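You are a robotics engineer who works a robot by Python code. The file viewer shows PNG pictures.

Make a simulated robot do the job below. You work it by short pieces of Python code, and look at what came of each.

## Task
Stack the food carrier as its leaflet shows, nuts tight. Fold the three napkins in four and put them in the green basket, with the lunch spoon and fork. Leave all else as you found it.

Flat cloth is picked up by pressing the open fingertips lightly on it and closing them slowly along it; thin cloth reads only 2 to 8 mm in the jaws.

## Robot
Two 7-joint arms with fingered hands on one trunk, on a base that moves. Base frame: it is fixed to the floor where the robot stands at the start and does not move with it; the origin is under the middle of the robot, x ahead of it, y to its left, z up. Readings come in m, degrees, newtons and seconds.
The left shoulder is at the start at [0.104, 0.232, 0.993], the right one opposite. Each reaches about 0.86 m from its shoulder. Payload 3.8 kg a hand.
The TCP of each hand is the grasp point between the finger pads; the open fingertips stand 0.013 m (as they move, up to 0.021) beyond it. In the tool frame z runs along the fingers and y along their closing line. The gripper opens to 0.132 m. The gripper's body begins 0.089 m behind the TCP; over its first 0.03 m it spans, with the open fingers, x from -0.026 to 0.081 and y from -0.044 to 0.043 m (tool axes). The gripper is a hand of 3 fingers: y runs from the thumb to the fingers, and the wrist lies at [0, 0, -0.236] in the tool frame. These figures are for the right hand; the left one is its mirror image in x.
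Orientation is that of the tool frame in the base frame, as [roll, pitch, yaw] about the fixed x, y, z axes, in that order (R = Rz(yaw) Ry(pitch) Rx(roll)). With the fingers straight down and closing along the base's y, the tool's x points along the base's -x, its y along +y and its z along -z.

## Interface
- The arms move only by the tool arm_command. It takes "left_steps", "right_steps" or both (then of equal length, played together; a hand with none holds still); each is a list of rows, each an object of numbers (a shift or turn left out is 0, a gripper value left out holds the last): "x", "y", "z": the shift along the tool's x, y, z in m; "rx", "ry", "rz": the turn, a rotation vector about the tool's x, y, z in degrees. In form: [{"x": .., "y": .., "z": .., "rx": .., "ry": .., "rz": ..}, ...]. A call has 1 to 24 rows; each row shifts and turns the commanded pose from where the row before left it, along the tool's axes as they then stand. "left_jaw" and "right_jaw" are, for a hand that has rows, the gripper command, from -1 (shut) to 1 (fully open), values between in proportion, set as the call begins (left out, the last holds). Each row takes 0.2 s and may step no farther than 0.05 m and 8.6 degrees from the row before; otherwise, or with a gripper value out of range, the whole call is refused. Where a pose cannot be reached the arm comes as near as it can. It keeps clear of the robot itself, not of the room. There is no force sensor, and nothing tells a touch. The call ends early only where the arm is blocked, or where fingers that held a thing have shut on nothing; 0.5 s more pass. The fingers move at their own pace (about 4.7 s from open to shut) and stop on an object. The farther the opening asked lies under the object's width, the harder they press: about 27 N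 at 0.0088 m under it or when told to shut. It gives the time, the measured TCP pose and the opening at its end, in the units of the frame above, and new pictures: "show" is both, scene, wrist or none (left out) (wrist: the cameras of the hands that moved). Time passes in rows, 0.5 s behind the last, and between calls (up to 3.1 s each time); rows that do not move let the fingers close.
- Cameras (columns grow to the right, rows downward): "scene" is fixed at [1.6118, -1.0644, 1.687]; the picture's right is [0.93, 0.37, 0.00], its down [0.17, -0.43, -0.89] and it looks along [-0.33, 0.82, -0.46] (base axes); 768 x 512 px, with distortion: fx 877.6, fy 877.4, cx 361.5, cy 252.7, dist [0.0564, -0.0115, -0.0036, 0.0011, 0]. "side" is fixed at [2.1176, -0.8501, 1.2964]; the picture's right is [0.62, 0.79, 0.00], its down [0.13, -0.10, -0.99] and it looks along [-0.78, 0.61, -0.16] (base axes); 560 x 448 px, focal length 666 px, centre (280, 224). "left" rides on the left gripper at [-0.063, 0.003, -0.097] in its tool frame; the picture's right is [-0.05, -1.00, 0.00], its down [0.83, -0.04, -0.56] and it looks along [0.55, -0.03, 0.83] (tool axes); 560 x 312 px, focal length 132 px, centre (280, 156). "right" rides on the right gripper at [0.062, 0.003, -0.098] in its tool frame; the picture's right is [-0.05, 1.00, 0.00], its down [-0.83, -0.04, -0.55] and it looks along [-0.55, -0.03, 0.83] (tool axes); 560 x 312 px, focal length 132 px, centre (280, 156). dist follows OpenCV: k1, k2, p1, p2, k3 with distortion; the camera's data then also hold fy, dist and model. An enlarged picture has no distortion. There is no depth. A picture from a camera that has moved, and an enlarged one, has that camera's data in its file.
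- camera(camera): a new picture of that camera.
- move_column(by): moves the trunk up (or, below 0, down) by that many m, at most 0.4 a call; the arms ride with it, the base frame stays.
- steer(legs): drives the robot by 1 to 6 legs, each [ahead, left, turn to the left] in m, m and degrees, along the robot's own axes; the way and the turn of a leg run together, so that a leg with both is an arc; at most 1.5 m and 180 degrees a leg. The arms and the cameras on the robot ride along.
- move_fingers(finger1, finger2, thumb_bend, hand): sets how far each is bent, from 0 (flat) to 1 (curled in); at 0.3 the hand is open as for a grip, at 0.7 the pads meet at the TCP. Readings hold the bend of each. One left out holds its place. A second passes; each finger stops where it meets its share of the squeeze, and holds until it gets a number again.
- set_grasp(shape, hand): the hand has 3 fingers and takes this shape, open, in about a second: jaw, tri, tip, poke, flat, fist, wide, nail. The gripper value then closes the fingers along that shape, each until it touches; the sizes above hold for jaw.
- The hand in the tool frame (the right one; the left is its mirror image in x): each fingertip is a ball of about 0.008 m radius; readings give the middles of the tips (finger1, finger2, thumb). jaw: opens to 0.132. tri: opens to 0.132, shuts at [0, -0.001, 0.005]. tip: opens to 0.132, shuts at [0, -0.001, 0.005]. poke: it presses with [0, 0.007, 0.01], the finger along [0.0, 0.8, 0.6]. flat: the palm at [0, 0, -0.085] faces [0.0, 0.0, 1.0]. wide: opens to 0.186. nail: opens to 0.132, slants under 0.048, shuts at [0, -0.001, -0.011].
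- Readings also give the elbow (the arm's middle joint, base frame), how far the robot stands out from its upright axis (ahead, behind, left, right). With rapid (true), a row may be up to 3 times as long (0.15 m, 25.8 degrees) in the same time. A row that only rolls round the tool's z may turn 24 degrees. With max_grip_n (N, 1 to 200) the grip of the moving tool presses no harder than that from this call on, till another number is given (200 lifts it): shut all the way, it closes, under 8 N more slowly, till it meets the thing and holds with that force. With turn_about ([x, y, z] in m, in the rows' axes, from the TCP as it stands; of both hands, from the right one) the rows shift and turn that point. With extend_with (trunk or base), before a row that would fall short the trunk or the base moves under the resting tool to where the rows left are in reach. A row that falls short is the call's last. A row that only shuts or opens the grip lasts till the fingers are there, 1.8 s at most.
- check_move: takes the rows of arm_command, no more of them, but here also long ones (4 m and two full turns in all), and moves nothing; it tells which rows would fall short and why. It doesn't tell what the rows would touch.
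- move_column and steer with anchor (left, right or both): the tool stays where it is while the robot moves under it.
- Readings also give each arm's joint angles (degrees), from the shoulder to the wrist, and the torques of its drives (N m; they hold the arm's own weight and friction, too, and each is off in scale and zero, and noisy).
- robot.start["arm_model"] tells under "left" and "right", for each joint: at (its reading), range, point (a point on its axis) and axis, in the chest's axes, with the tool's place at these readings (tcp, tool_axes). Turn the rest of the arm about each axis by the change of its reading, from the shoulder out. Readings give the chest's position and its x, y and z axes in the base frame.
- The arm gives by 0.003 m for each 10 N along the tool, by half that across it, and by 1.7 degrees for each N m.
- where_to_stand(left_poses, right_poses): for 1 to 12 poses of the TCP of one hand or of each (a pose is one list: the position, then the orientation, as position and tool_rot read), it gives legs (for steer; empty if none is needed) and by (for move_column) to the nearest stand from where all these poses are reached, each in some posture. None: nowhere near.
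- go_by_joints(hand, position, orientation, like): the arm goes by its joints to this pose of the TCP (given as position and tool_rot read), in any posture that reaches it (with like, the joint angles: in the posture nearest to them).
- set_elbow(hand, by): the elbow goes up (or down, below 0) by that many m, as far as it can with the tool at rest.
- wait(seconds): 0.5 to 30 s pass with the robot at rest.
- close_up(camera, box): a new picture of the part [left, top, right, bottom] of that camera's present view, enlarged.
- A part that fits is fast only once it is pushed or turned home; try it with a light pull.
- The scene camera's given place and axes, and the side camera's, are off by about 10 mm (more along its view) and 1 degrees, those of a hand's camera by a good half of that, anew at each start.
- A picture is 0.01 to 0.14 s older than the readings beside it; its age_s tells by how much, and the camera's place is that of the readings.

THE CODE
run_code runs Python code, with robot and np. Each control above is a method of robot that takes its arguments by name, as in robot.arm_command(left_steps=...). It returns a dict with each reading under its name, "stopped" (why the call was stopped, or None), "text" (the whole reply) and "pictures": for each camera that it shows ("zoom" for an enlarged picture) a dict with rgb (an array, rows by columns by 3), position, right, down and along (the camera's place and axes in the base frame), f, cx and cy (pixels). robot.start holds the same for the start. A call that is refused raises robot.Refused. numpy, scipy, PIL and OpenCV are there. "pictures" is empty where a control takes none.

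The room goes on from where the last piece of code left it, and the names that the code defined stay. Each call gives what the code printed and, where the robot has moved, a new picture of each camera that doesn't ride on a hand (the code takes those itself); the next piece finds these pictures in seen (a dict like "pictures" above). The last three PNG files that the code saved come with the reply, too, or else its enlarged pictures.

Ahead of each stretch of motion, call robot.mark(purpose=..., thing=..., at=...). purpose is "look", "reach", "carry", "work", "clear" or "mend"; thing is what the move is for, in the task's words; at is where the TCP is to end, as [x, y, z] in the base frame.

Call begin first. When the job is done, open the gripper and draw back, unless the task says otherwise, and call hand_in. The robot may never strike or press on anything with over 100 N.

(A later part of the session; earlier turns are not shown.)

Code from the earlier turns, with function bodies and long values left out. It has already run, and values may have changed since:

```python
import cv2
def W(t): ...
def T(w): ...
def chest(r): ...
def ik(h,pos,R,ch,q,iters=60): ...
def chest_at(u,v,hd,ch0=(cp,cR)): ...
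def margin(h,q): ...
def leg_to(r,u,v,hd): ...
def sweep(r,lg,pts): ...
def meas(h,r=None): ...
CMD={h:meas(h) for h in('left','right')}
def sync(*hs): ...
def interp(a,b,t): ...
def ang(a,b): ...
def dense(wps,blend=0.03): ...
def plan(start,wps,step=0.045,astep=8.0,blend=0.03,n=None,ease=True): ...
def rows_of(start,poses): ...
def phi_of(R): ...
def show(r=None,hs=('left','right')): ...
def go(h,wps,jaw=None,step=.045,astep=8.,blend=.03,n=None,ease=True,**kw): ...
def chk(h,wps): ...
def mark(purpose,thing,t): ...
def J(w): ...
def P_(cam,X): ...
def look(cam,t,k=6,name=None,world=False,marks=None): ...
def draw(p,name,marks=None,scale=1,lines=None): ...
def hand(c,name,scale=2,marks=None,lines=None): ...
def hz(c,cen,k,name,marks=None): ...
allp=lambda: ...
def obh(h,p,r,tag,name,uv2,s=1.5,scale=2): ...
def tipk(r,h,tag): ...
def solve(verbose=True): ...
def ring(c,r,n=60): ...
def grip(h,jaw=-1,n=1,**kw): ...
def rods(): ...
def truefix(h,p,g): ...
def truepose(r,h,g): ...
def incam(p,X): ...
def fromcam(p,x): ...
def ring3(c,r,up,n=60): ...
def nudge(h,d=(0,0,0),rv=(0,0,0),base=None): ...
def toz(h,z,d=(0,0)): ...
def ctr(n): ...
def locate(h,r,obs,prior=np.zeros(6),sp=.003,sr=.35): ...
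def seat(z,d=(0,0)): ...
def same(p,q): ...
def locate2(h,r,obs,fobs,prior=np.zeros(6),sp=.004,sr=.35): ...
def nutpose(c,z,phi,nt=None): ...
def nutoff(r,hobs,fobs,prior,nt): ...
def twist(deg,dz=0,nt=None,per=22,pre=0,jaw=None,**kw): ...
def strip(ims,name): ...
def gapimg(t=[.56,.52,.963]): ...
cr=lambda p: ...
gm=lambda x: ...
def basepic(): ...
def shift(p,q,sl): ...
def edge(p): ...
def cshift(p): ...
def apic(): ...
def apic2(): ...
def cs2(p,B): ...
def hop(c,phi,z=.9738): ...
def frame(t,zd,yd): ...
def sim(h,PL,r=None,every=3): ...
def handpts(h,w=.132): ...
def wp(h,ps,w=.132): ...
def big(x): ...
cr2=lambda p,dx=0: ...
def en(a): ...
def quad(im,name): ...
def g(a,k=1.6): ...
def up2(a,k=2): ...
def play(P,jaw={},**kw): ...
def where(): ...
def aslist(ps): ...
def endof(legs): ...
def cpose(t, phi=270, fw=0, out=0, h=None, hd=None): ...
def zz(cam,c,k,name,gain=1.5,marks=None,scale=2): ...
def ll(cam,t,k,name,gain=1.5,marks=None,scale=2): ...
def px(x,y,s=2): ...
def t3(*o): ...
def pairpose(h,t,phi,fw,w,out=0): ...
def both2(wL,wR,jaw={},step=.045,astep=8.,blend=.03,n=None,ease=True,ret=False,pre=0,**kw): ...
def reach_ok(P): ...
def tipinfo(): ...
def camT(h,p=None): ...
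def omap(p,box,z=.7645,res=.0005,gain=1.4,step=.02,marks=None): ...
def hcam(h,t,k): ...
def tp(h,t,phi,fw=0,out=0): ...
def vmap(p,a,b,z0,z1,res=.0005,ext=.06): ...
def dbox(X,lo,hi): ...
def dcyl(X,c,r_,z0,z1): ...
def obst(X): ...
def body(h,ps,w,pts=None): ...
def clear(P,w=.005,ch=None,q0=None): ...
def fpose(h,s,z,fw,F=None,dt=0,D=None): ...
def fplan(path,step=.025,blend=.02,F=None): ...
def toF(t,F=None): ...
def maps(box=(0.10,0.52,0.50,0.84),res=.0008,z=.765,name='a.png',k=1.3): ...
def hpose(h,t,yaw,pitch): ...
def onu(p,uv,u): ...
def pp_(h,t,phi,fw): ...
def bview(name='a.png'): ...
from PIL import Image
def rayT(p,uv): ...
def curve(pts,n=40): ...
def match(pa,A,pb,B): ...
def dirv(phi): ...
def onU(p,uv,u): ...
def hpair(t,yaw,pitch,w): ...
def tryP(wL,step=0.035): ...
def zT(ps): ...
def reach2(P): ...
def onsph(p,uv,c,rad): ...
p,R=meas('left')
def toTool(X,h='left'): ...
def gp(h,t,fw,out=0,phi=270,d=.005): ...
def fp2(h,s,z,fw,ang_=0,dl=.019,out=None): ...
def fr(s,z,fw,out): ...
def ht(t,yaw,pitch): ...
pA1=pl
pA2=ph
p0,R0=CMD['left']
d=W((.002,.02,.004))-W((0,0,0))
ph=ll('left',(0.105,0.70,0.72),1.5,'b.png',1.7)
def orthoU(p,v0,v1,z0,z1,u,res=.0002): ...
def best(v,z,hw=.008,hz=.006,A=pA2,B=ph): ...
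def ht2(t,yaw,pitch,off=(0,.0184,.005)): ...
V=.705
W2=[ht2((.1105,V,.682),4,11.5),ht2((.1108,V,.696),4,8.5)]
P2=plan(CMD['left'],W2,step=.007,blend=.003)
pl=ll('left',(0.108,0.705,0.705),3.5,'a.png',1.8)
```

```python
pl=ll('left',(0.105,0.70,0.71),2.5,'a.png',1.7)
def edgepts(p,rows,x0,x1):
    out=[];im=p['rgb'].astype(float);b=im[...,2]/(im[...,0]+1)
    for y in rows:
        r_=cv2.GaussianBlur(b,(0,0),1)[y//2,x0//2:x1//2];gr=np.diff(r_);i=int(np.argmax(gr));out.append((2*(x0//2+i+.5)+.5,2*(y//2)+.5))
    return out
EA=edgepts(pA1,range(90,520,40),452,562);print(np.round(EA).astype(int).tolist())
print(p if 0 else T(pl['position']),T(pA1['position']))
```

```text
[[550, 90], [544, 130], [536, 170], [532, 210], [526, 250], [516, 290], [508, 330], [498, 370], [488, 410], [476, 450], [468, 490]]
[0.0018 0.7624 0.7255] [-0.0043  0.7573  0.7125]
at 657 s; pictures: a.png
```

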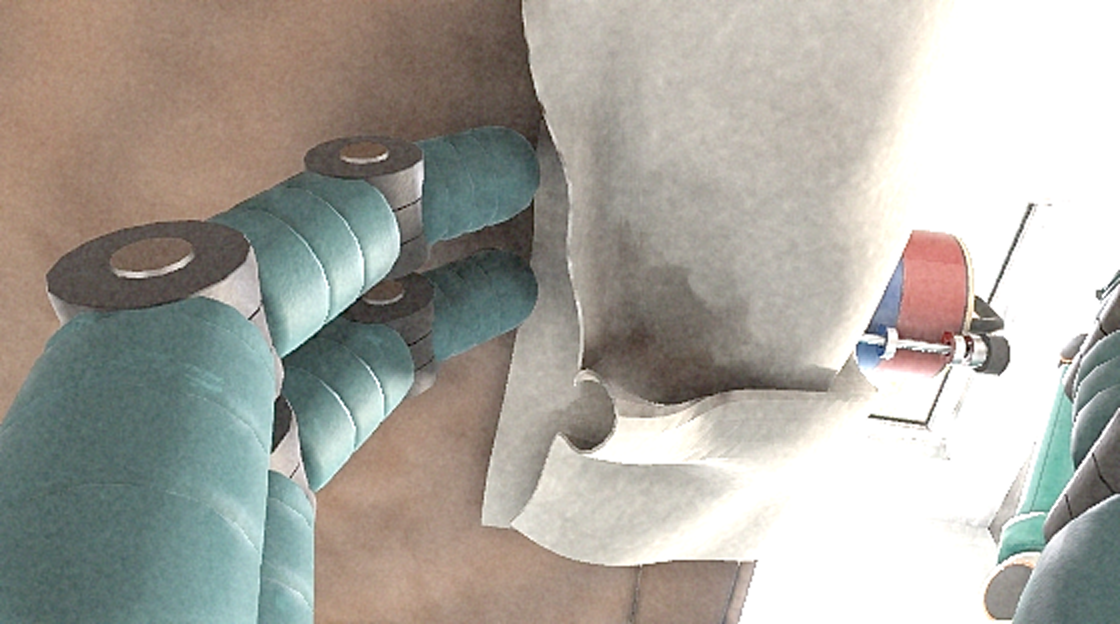

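```python
def edgepts(p,rows,xf,hw=14):
    out=[];im=p['rgb'].astype(float);b=cv2.GaussianBlur(im[...,2]/(im[...,0]+1),(0,0),1.2)
    for y in rows:
        x0=int((xf(y)-hw)//2);r_=b[y//2,x0:x0+hw+1];gr=np.diff(r_);i=int(np.clip(np.argmax(gr),1,len(gr)-2));dd=.5*(gr[i-1]-gr[i+1])/(gr[i-1]-2*gr[i]+gr[i+1]);out.append((2*(x0+i+dd+.5)+.5,2*(y//2)+.5))
    return out
EA=edgepts(pA1,range(100,522,20),lambda y:np.interp(y,[90,250,527],[550,525,461]))
EB=edgepts(pl,list(range(345,520,25)),lambda y:np.interp(y,[330,430,525],[516,497,481]))+edgepts(pl,[230,240],lambda y:533,8)
match(pl,[tuple(np.round(e,1)) for e in EB],pA1,EA)
t3((pA1,px(461,527)),(pl,px(481,525)))
```

```text
(np.float64(514.0), np.float64(344.5)) [([0.1177, 0.6828, 0.6984], -0.0, [502, 347])]
(np.float64(509.3), np.float64(370.5)) [([0.1169, 0.6764, 0.6976], -0.0, [496, 373])]
(np.float64(504.2), np.float64(394.5)) [([0.115, 0.6711, 0.697], -0.0, [490, 397])]
(np.float64(498.0), np.float64(420.5)) [([0.1127, 0.6654, 0.6962], -0.0001, [483, 423])]
(np.float64(493.4), np.float64(444.5)) [([0.1119, 0.659, 0.6953], -0.0, [477, 447])]
(np.float64(487.5), np.float64(470.5)) [([0.1087, 0.654, 0.6948], -0.0, [470, 473])]
(np.float64(483.8), np.float64(494.5)) [([0.1076, 0.6474, 0.6942], -0.0001, [465, 497])]
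(np.float64(534.4), np.float64(230.5)) [([0.1238, 0.7072, 0.7008], -0.0, [528, 234])]
(np.float64(532.6), np.float64(240.5)) [([0.1217, 0.7059, 0.701], -0.0, [527, 243])]
[0.1058 0.6395 0.6939] [0.0001, 0.0001]
at 657 s; pictures: none, as the robot has not moved
```

```python
M=maps(box=(0.08,0.38,0.57,0.80),res=.0005,z=.770,name='a.png',k=1.1)
```

```text
at 657 s; pictures: a.png
```

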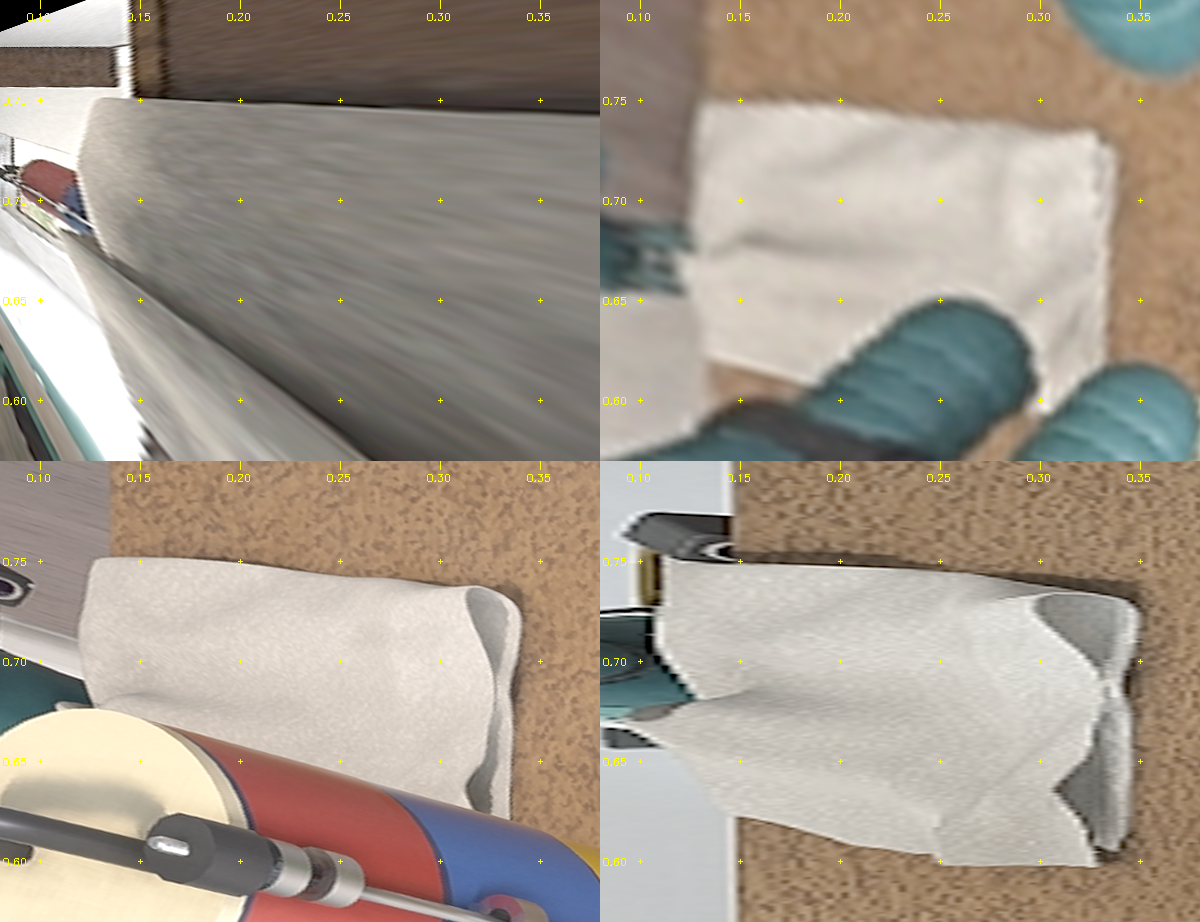

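```python
wR=[tp('right',(.34,.655,1.03),215,5),tp('right',(.25,.73,.87),174,0),tp('right',(.2385,.7375,.80),170.3,0),tp('right',(.2385,.7375,.7815),170.3,0)]
P={'right':plan(CMD['right'],wR,step=.032,astep=7,blend=.03)};print(len(P['right']),reach_ok(P))
clear({'left':[CMD['left']]*len(P['right']),'right':P['right']},{'left':.11,'right':.132})
mark('mend','white napkin',(.2385,.7375,.78))
r=play(P,{'right':1});tipinfo()
ps=ll('scene',(0.23,0.72,0.78),6,'b.png',1.1);pd=ll('side',(0.23,0.71,0.785),6,'c.png',1.1);pr=hand('right','a.png')
```

```text
16 True
left {} ik 0.0 q [57, 30, -33, 30, -43, 80, -118] [57, 30, -33, 30, -43, 80, -118]
right {'carrier': (0.05, 1, 0), 'shelf': (0.072, 11, 26)} ik 0.0 q [109, 25, -102, 60, 106, -93, -97] [134, 90, -87, 122, 110, -67, -26]
hands 0.033
t 660.4 stopped None
  right T [0.2355 0.7357 0.7823] phi 170.3 z [-0.    -0.002 -1.   ] w 0.1312 err [-0.     -0.0008  0.0004] 0.1 q [ 110.   25. -103.   60.  107.  -66.  -26.] elb [0.44  0.551 1.132]
left [[0.1091, 0.7158, 0.6961], [0.1113, 0.6927, 0.6963], [0.1141, 0.706, 0.8113]] [14.82, 5.71, 3.68, 2.88, 0.91, 0.6, 0.09] [0.64, 0.64, 0.27]
right [[0.1629, 0.7378, 0.7768], [0.1679, 0.7612, 0.7766], [0.3132, 0.7235, 0.7784]] [22.7, 5.34, 4.35, -2.21, -0.2, 0.19, -0.06] [0.3, 0.3, 0.3]
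at 660 s; pictures: scene, side, b.png, c.png, a.png
```

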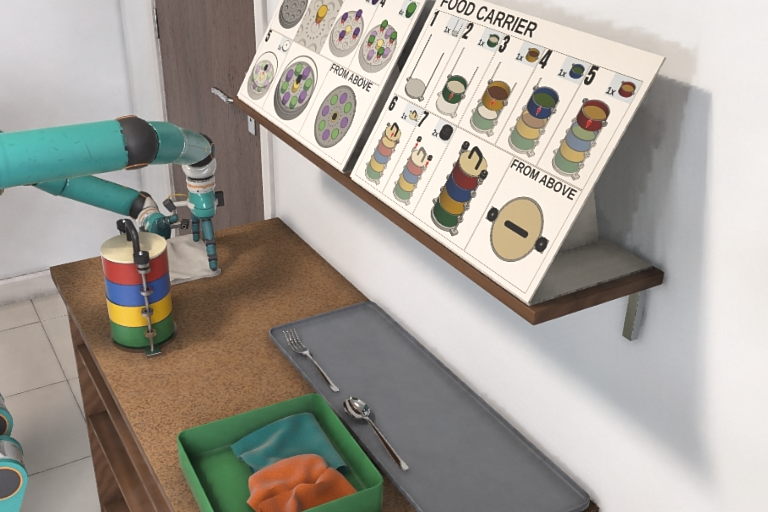

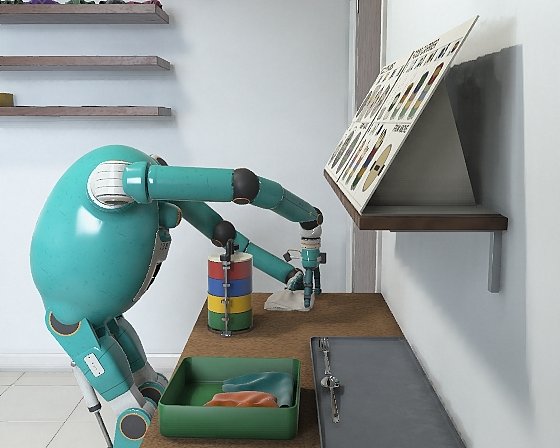

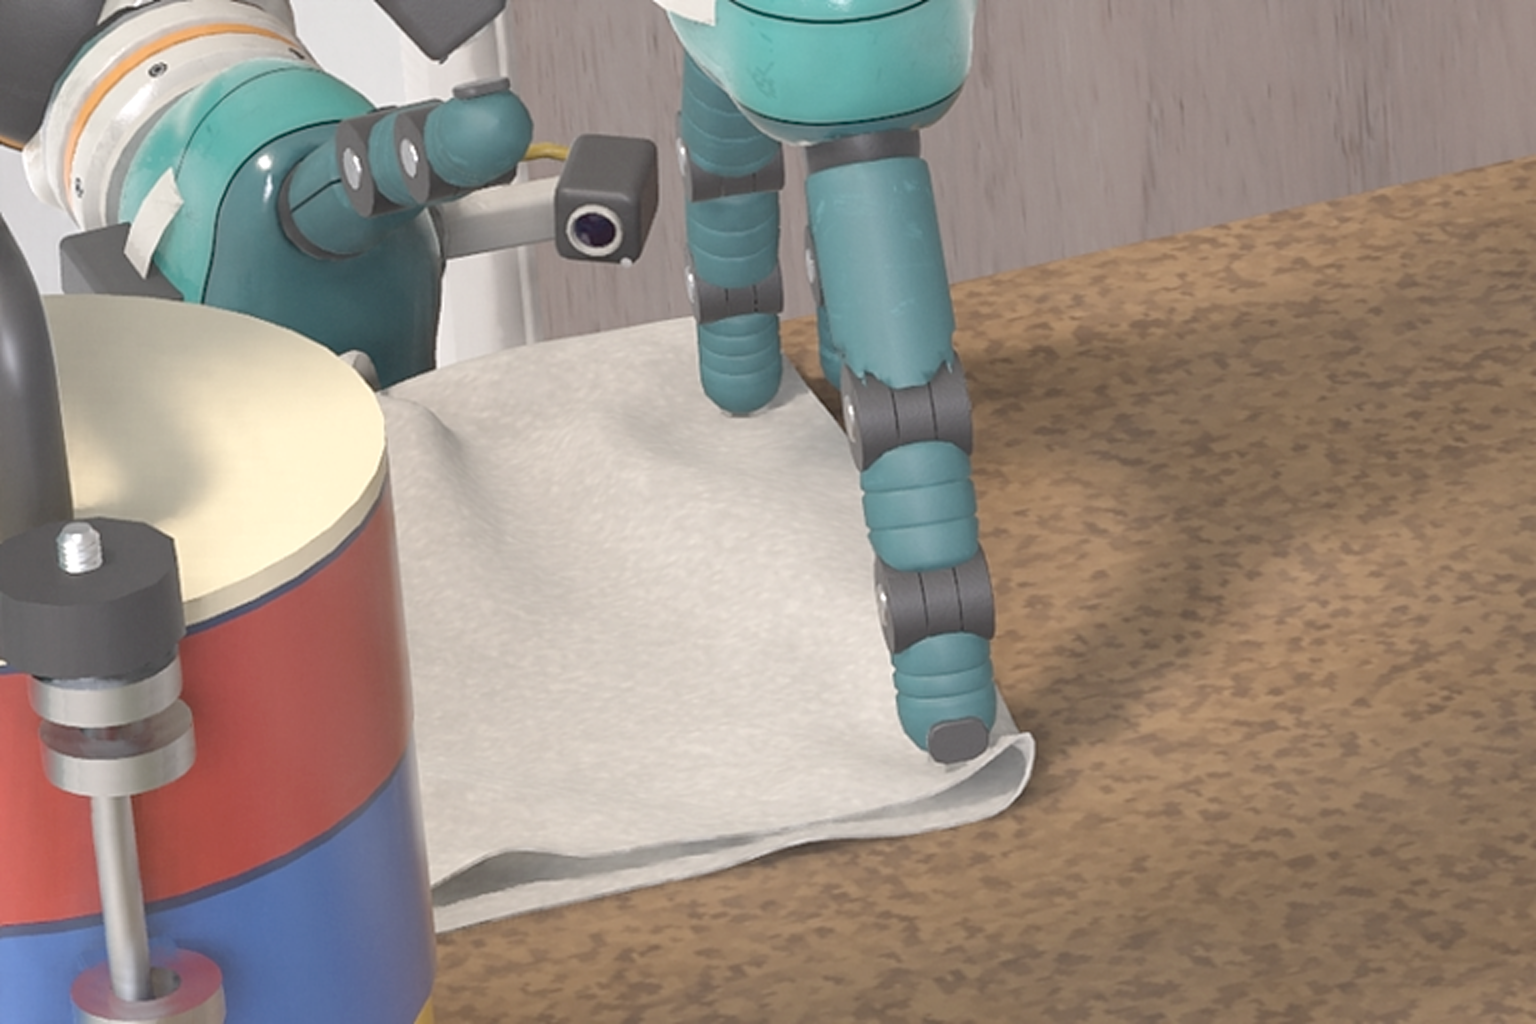

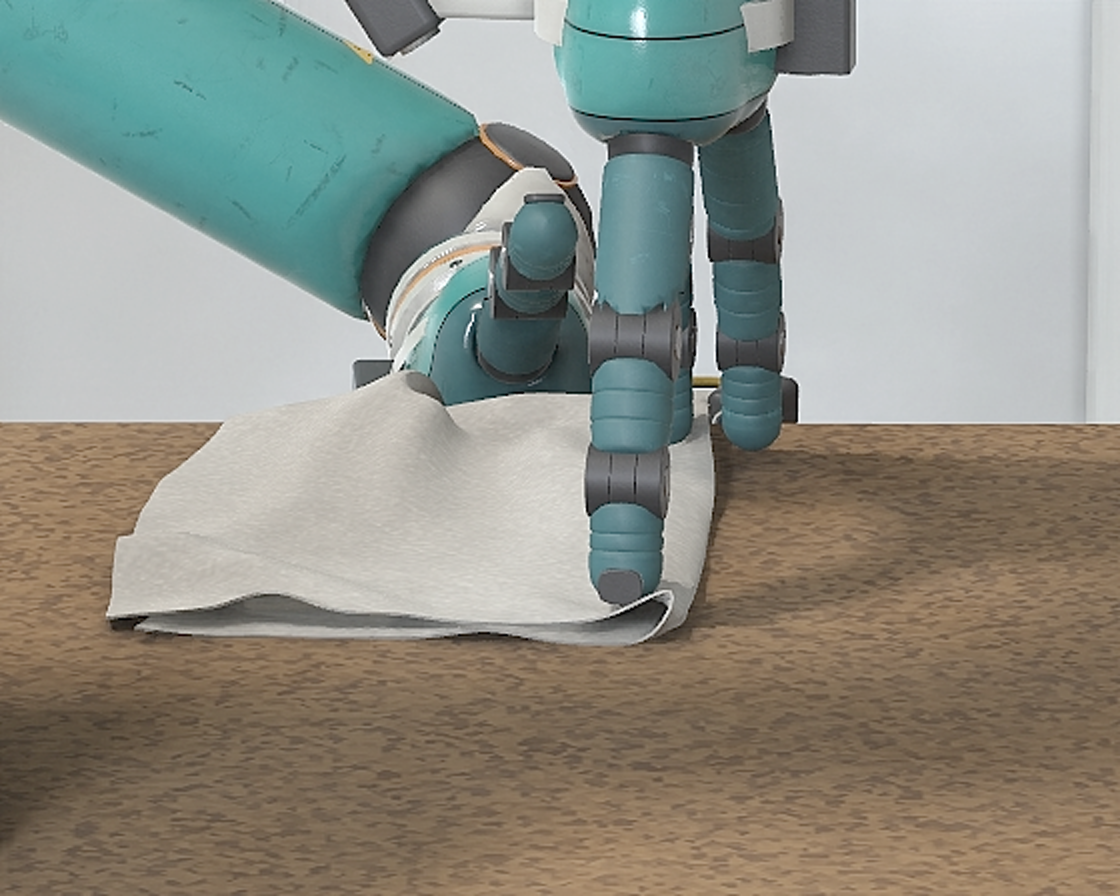

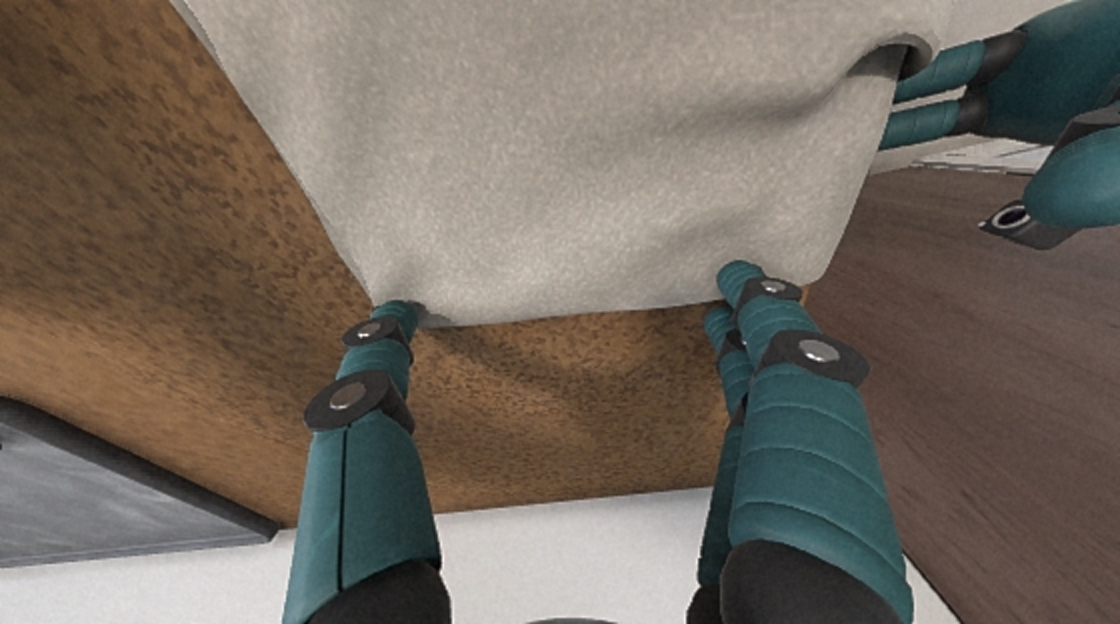

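```python
A=tp('right',(.2375,.7385,.7765),170.3,-.6);B=tp('right',(.2505,.7375,.7765),170.3,-.6)
r=play({'right':plan(CMD['right'],[A],step=.003)+plan(A,[B],step=.005)});tipinfo()
pl=ll('left',(0.105,0.70,0.72),2,'a.png',1.7);ps=ll('scene',(0.23,0.72,0.78),6,'b.png',1.1);pd=ll('side',(0.23,0.71,0.785),6,'c.png',1.1)
```

```text
t 661.9 stopped None
  right T [0.2467 0.7364 0.7784] phi 170.2 z [-0.003  0.002 -1.   ] w 0.1312 err [-0.0008 -0.0001  0.0015] 0.4 q [ 109.   27. -103.   62.  106.  -65.  -26.] elb [0.452 0.552 1.132]
left [[0.1092, 0.716, 0.696], [0.1113, 0.6929, 0.6962], [0.1142, 0.7061, 0.8112]] [15.02, 6.01, 3.71, 3.09, 0.91, 0.64, 0.07] [0.64, 0.64, 0.27]
right [[0.1741, 0.7387, 0.7731], [0.1792, 0.7621, 0.773], [0.3223, 0.7249, 0.7733]] [20.76, 5.21, 4.12, -1.79, -0.05, -0.08, -0.08] [0.3, 0.3, 0.3]
at 662 s; pictures: scene, side, a.png, b.png, c.png
```

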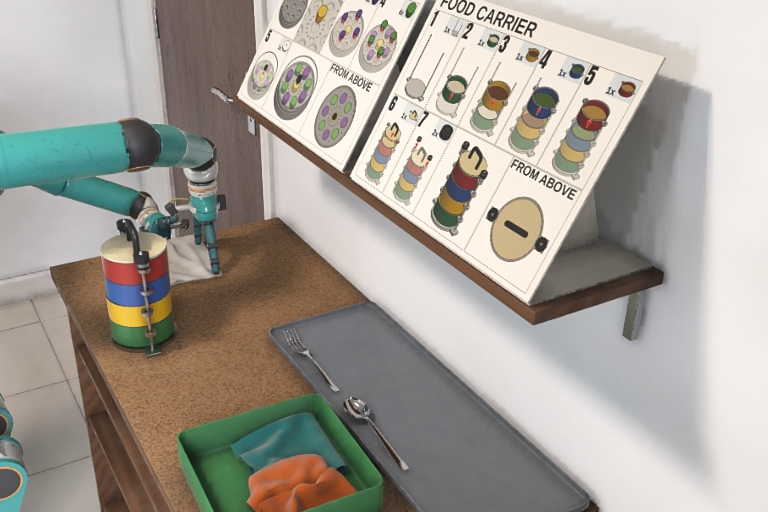

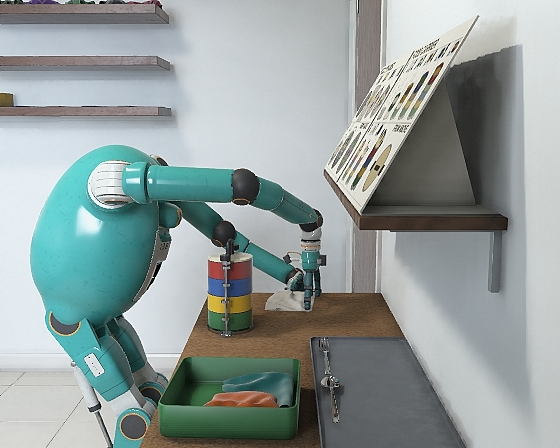

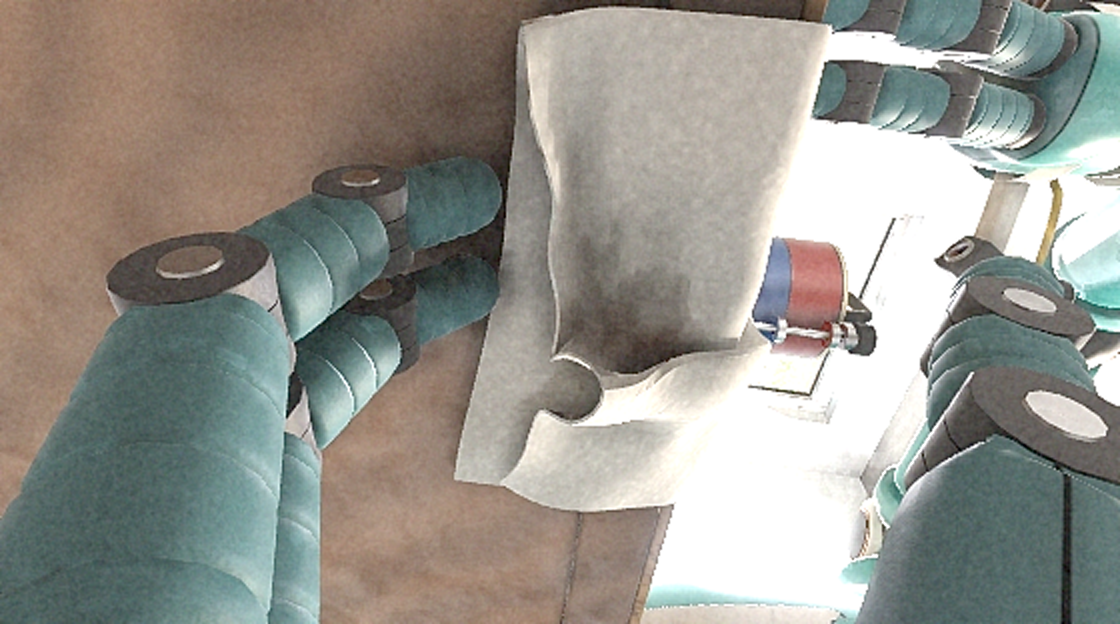

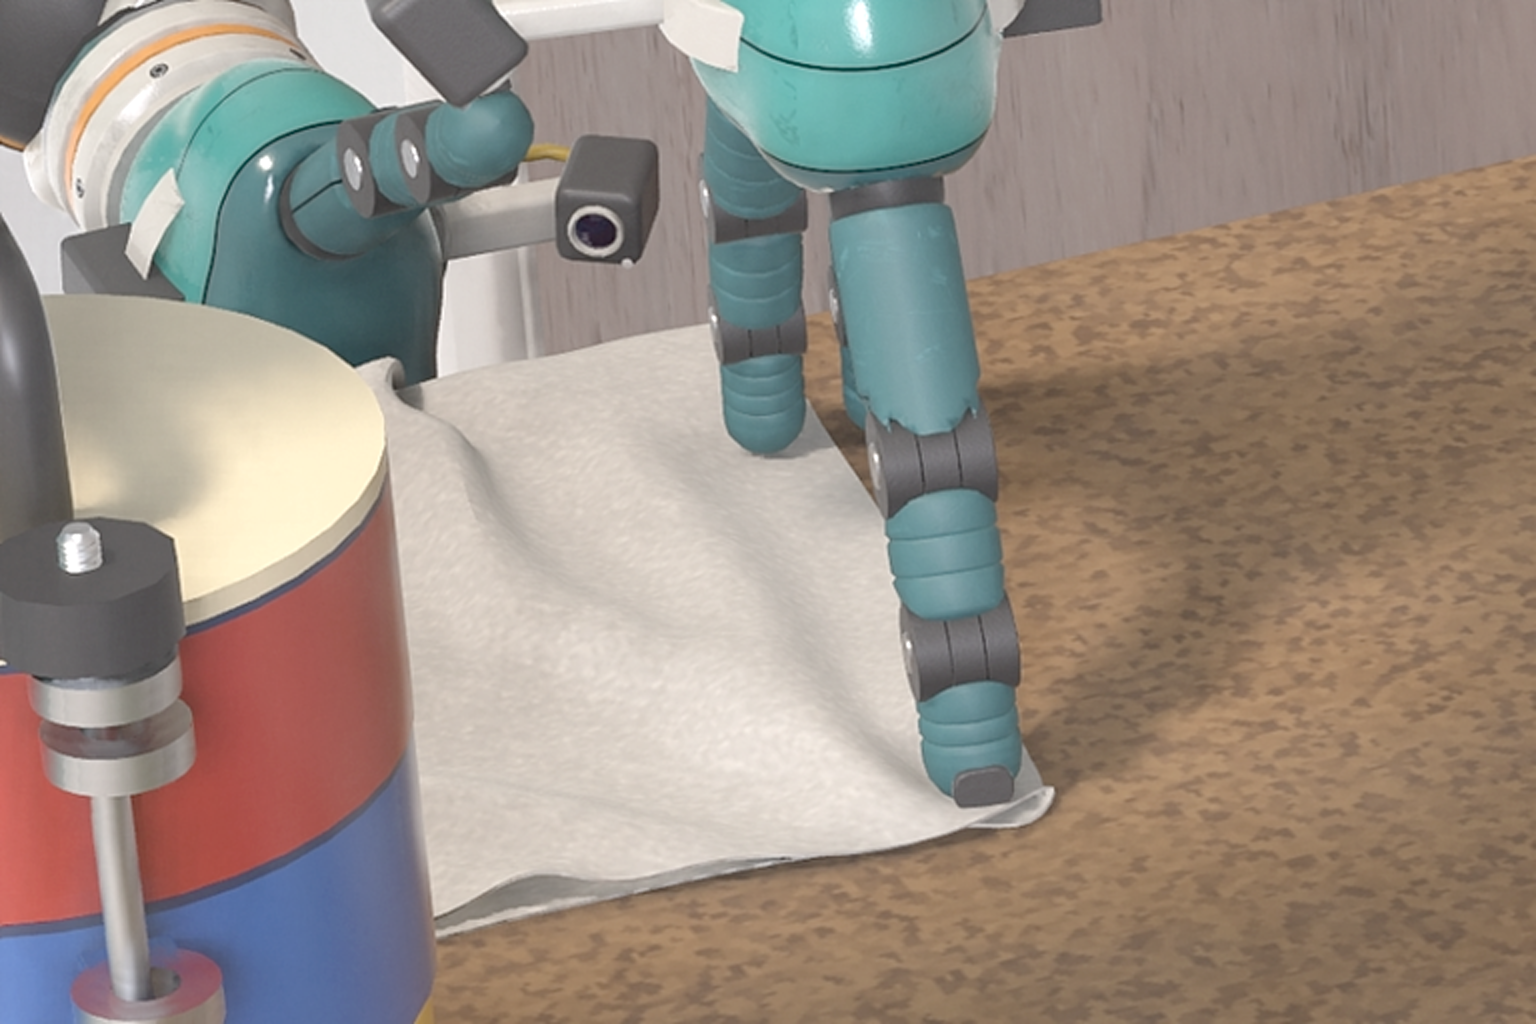

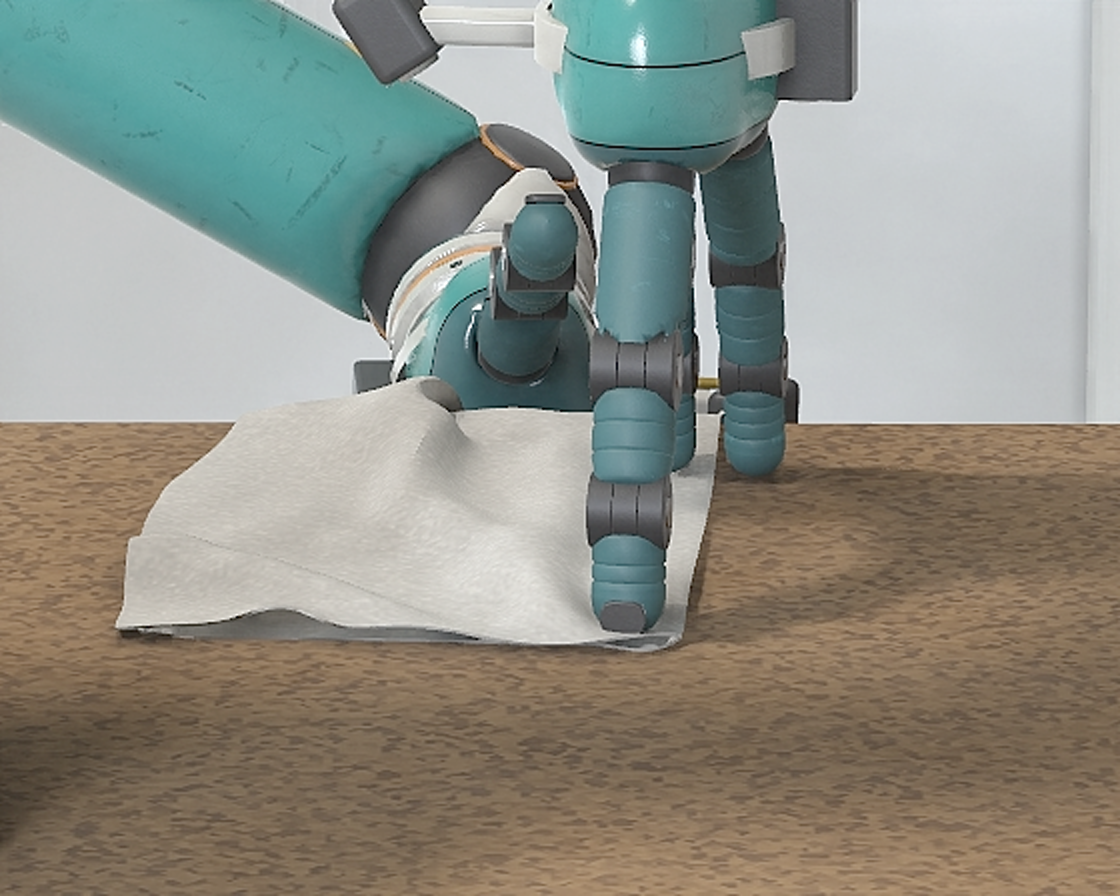

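```python
print(onU(pl,px(520,25),.104),onU(pl,px(454,479),.106),onU(pl,px(503,484),.098),onU(pl,px(500,260),.119),onU(pl,px(552,250),.11))
M=maps(box=(0.08,0.38,0.57,0.80),res=.0005,z=.766,name='a.png',k=1.1)
```

```text
[0.104  0.7576 0.7079] [0.106  0.6382 0.694 ] [0.098  0.6489 0.7098] [0.119  0.7044 0.7029] [0.11   0.7129 0.7164]
at 662 s; pictures: a.png
```

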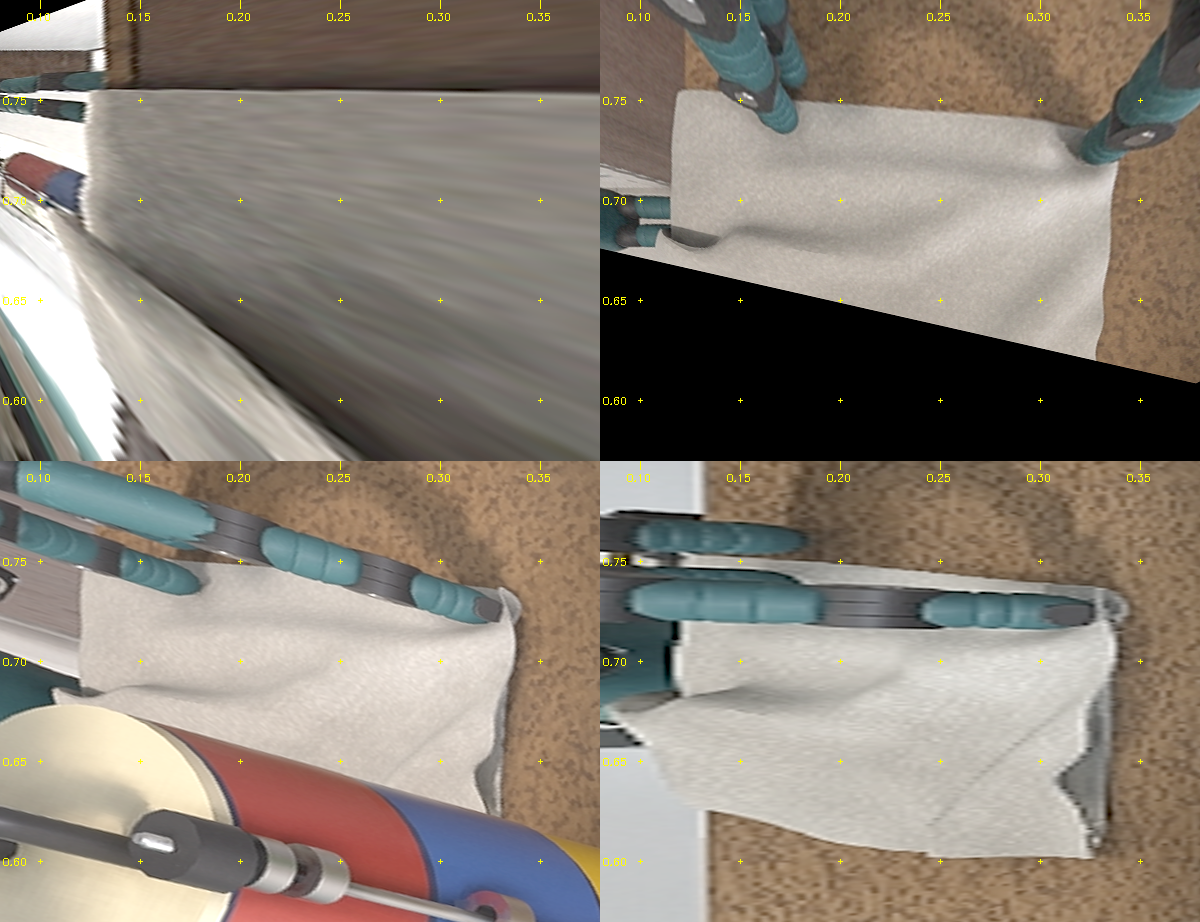

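```python
B=tp('right',(.2745,.741,.7768),170.3,-.6)
r=play({'right':plan(CMD['right'],[B],step=.006)});tipinfo()
pl=ll('left',(0.105,0.70,0.725),2,'a.png',1.7);ps=ll('scene',(0.24,0.72,0.78),6,'b.png',1.1);pd=ll('side',(0.24,0.71,0.785),6,'c.png',1.1)
```

```text
t 663.8 stopped None
  right T [0.2704 0.7392 0.7783] phi 170.2 z [-0.005  0.003 -1.   ] w 0.1312 err [-0.0011 -0.0008  0.0011] 0.3 q [ 108.   30. -103.   64.  105.  -65.  -27.] elb [0.472 0.551 1.133]
left [[0.109, 0.716, 0.696], [0.1111, 0.6929, 0.6962], [0.114, 0.7061, 0.8112]] [15.21, 5.77, 3.86, 3.05, 0.9, 0.63, 0.1] [0.64, 0.64, 0.27]
right [[0.1978, 0.7415, 0.7732], [0.2028, 0.7648, 0.773], [0.3471, 0.728, 0.7731]] [20.42, 5.41, 4.09, -2.12, -0.2, -0.07, -0.09] [0.3, 0.3, 0.3]
at 664 s; pictures: scene, side, a.png, b.png, c.png
```

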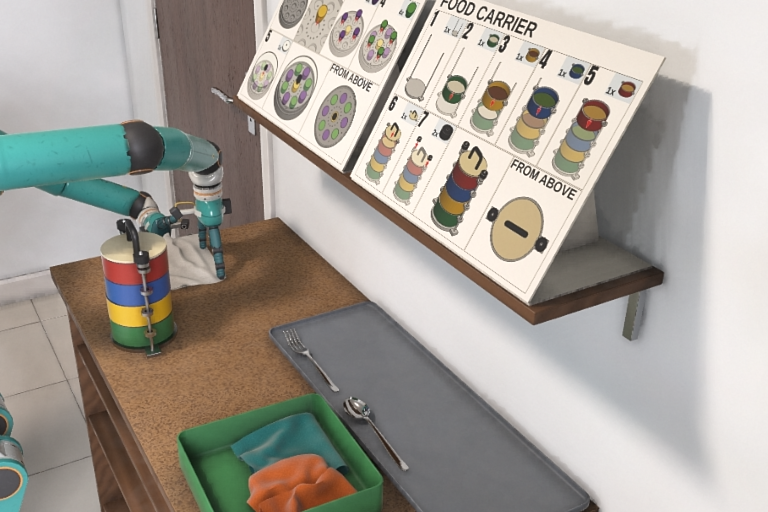

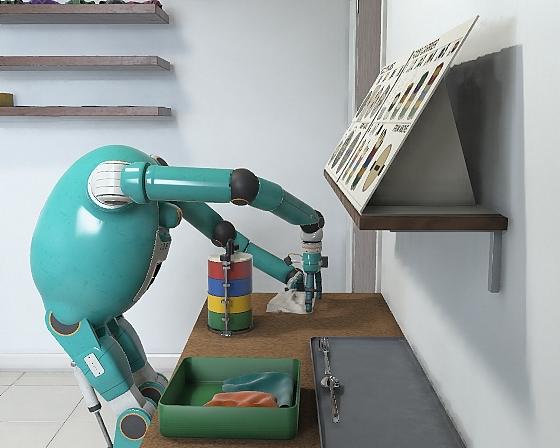

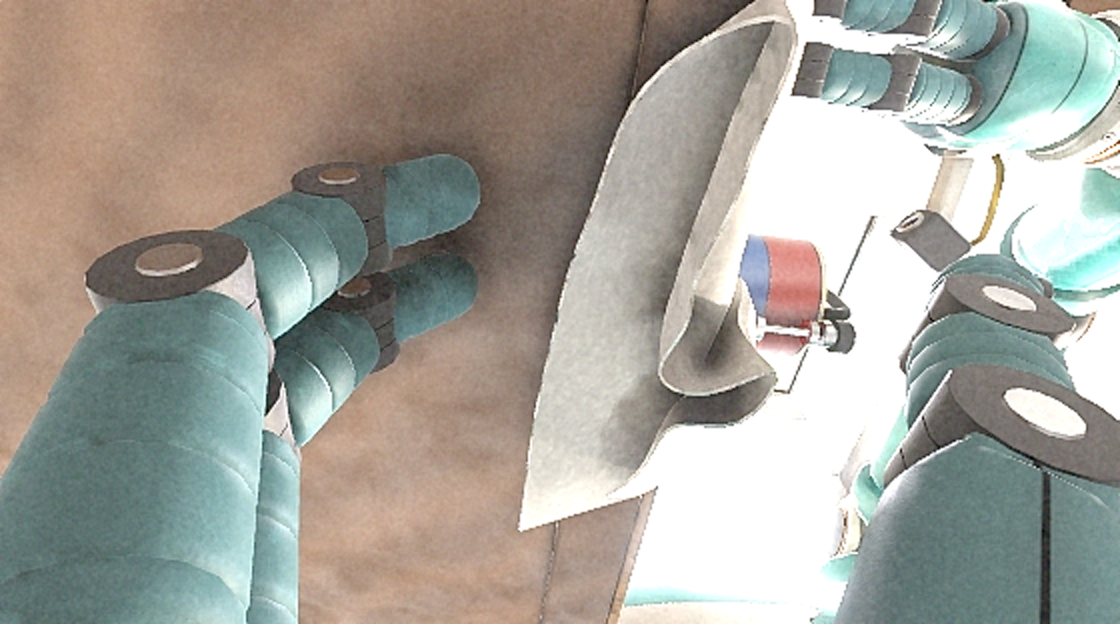

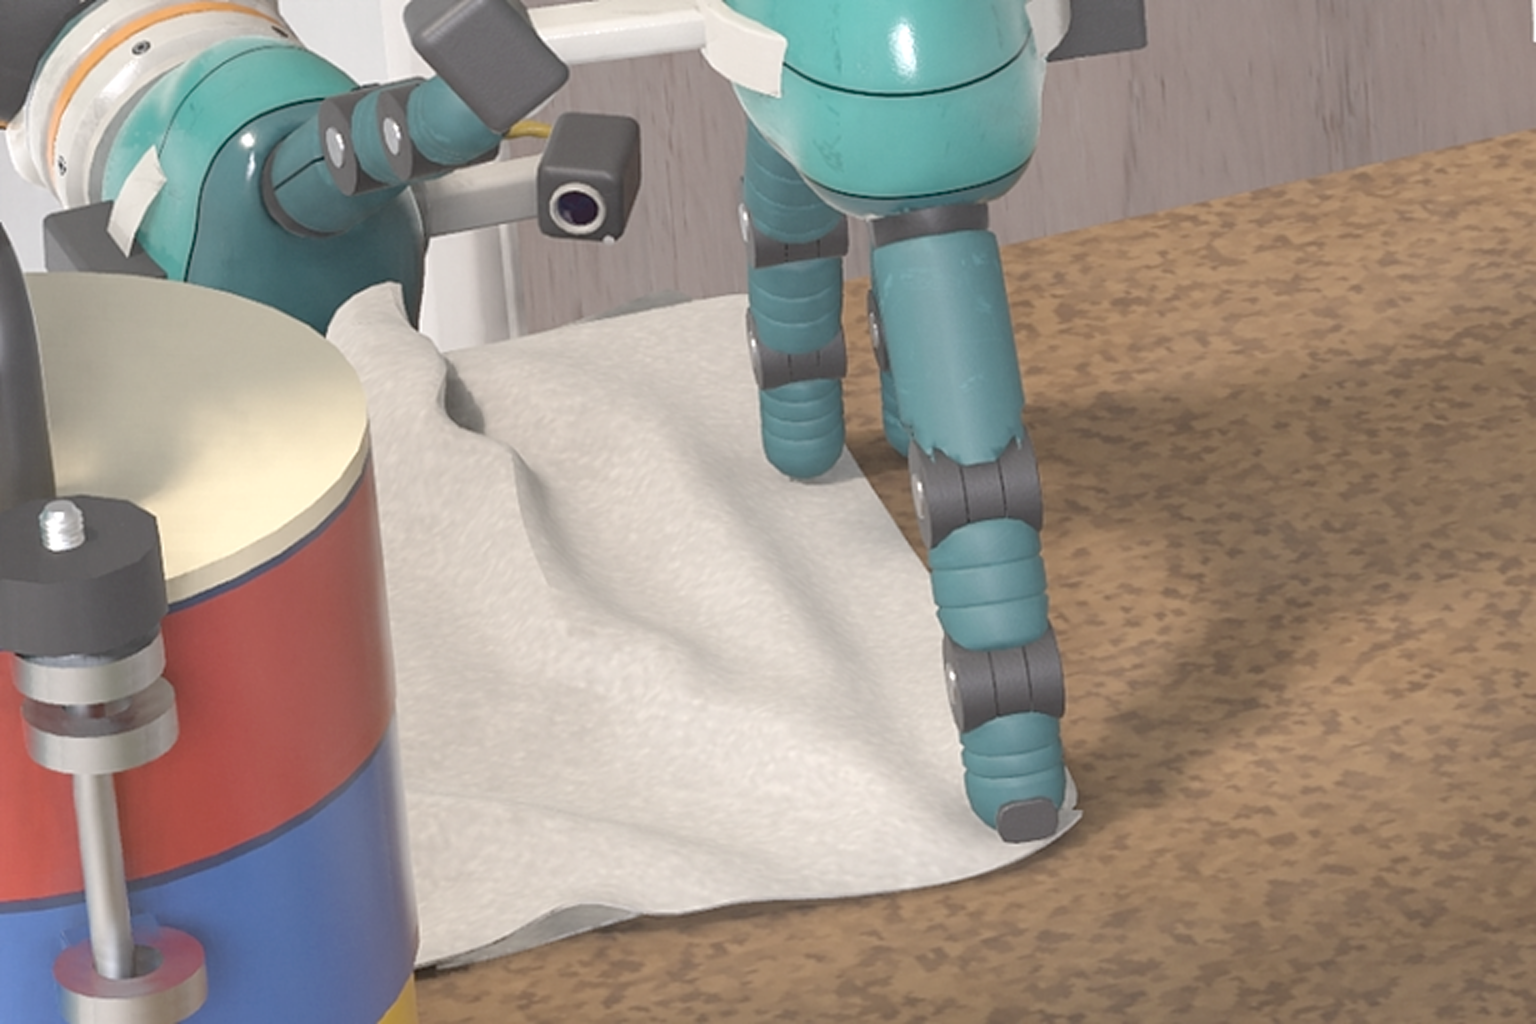

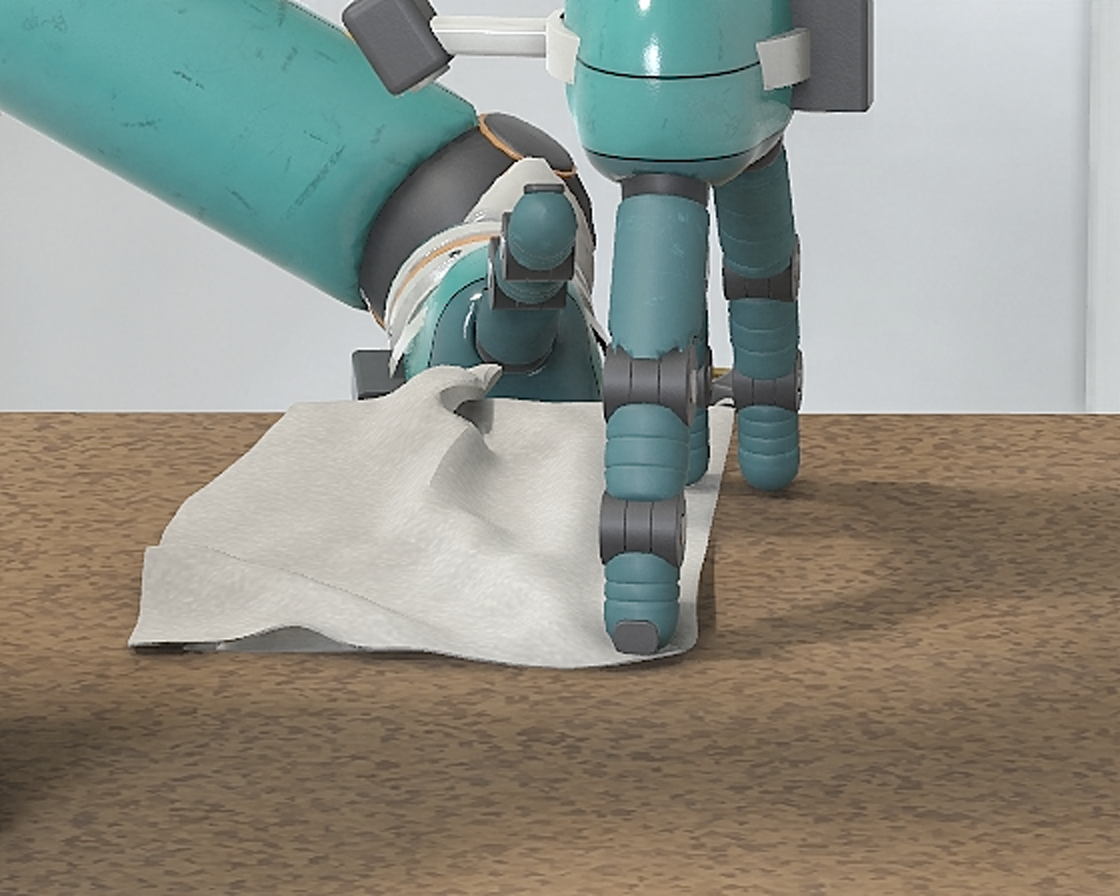

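```python
pr=ll('right',(0.11,0.70,0.76),2.5,'b.png',1.2);pl=ll('left',(0.10,0.70,0.74),2.2,'a.png',1.2)
Image.fromarray(omap(camT('right'),(0.06,0.40,0.62,0.80),.766,.0004,1.1,.02)).save('c.png') if False else Image.fromarray(np.array(omap(camT('right'),(0.06,0.40,0.62,0.80),.766,.0004,1.1,.02))).save('c.png')
```

```text
at 664 s; pictures: b.png, a.png, c.png
```

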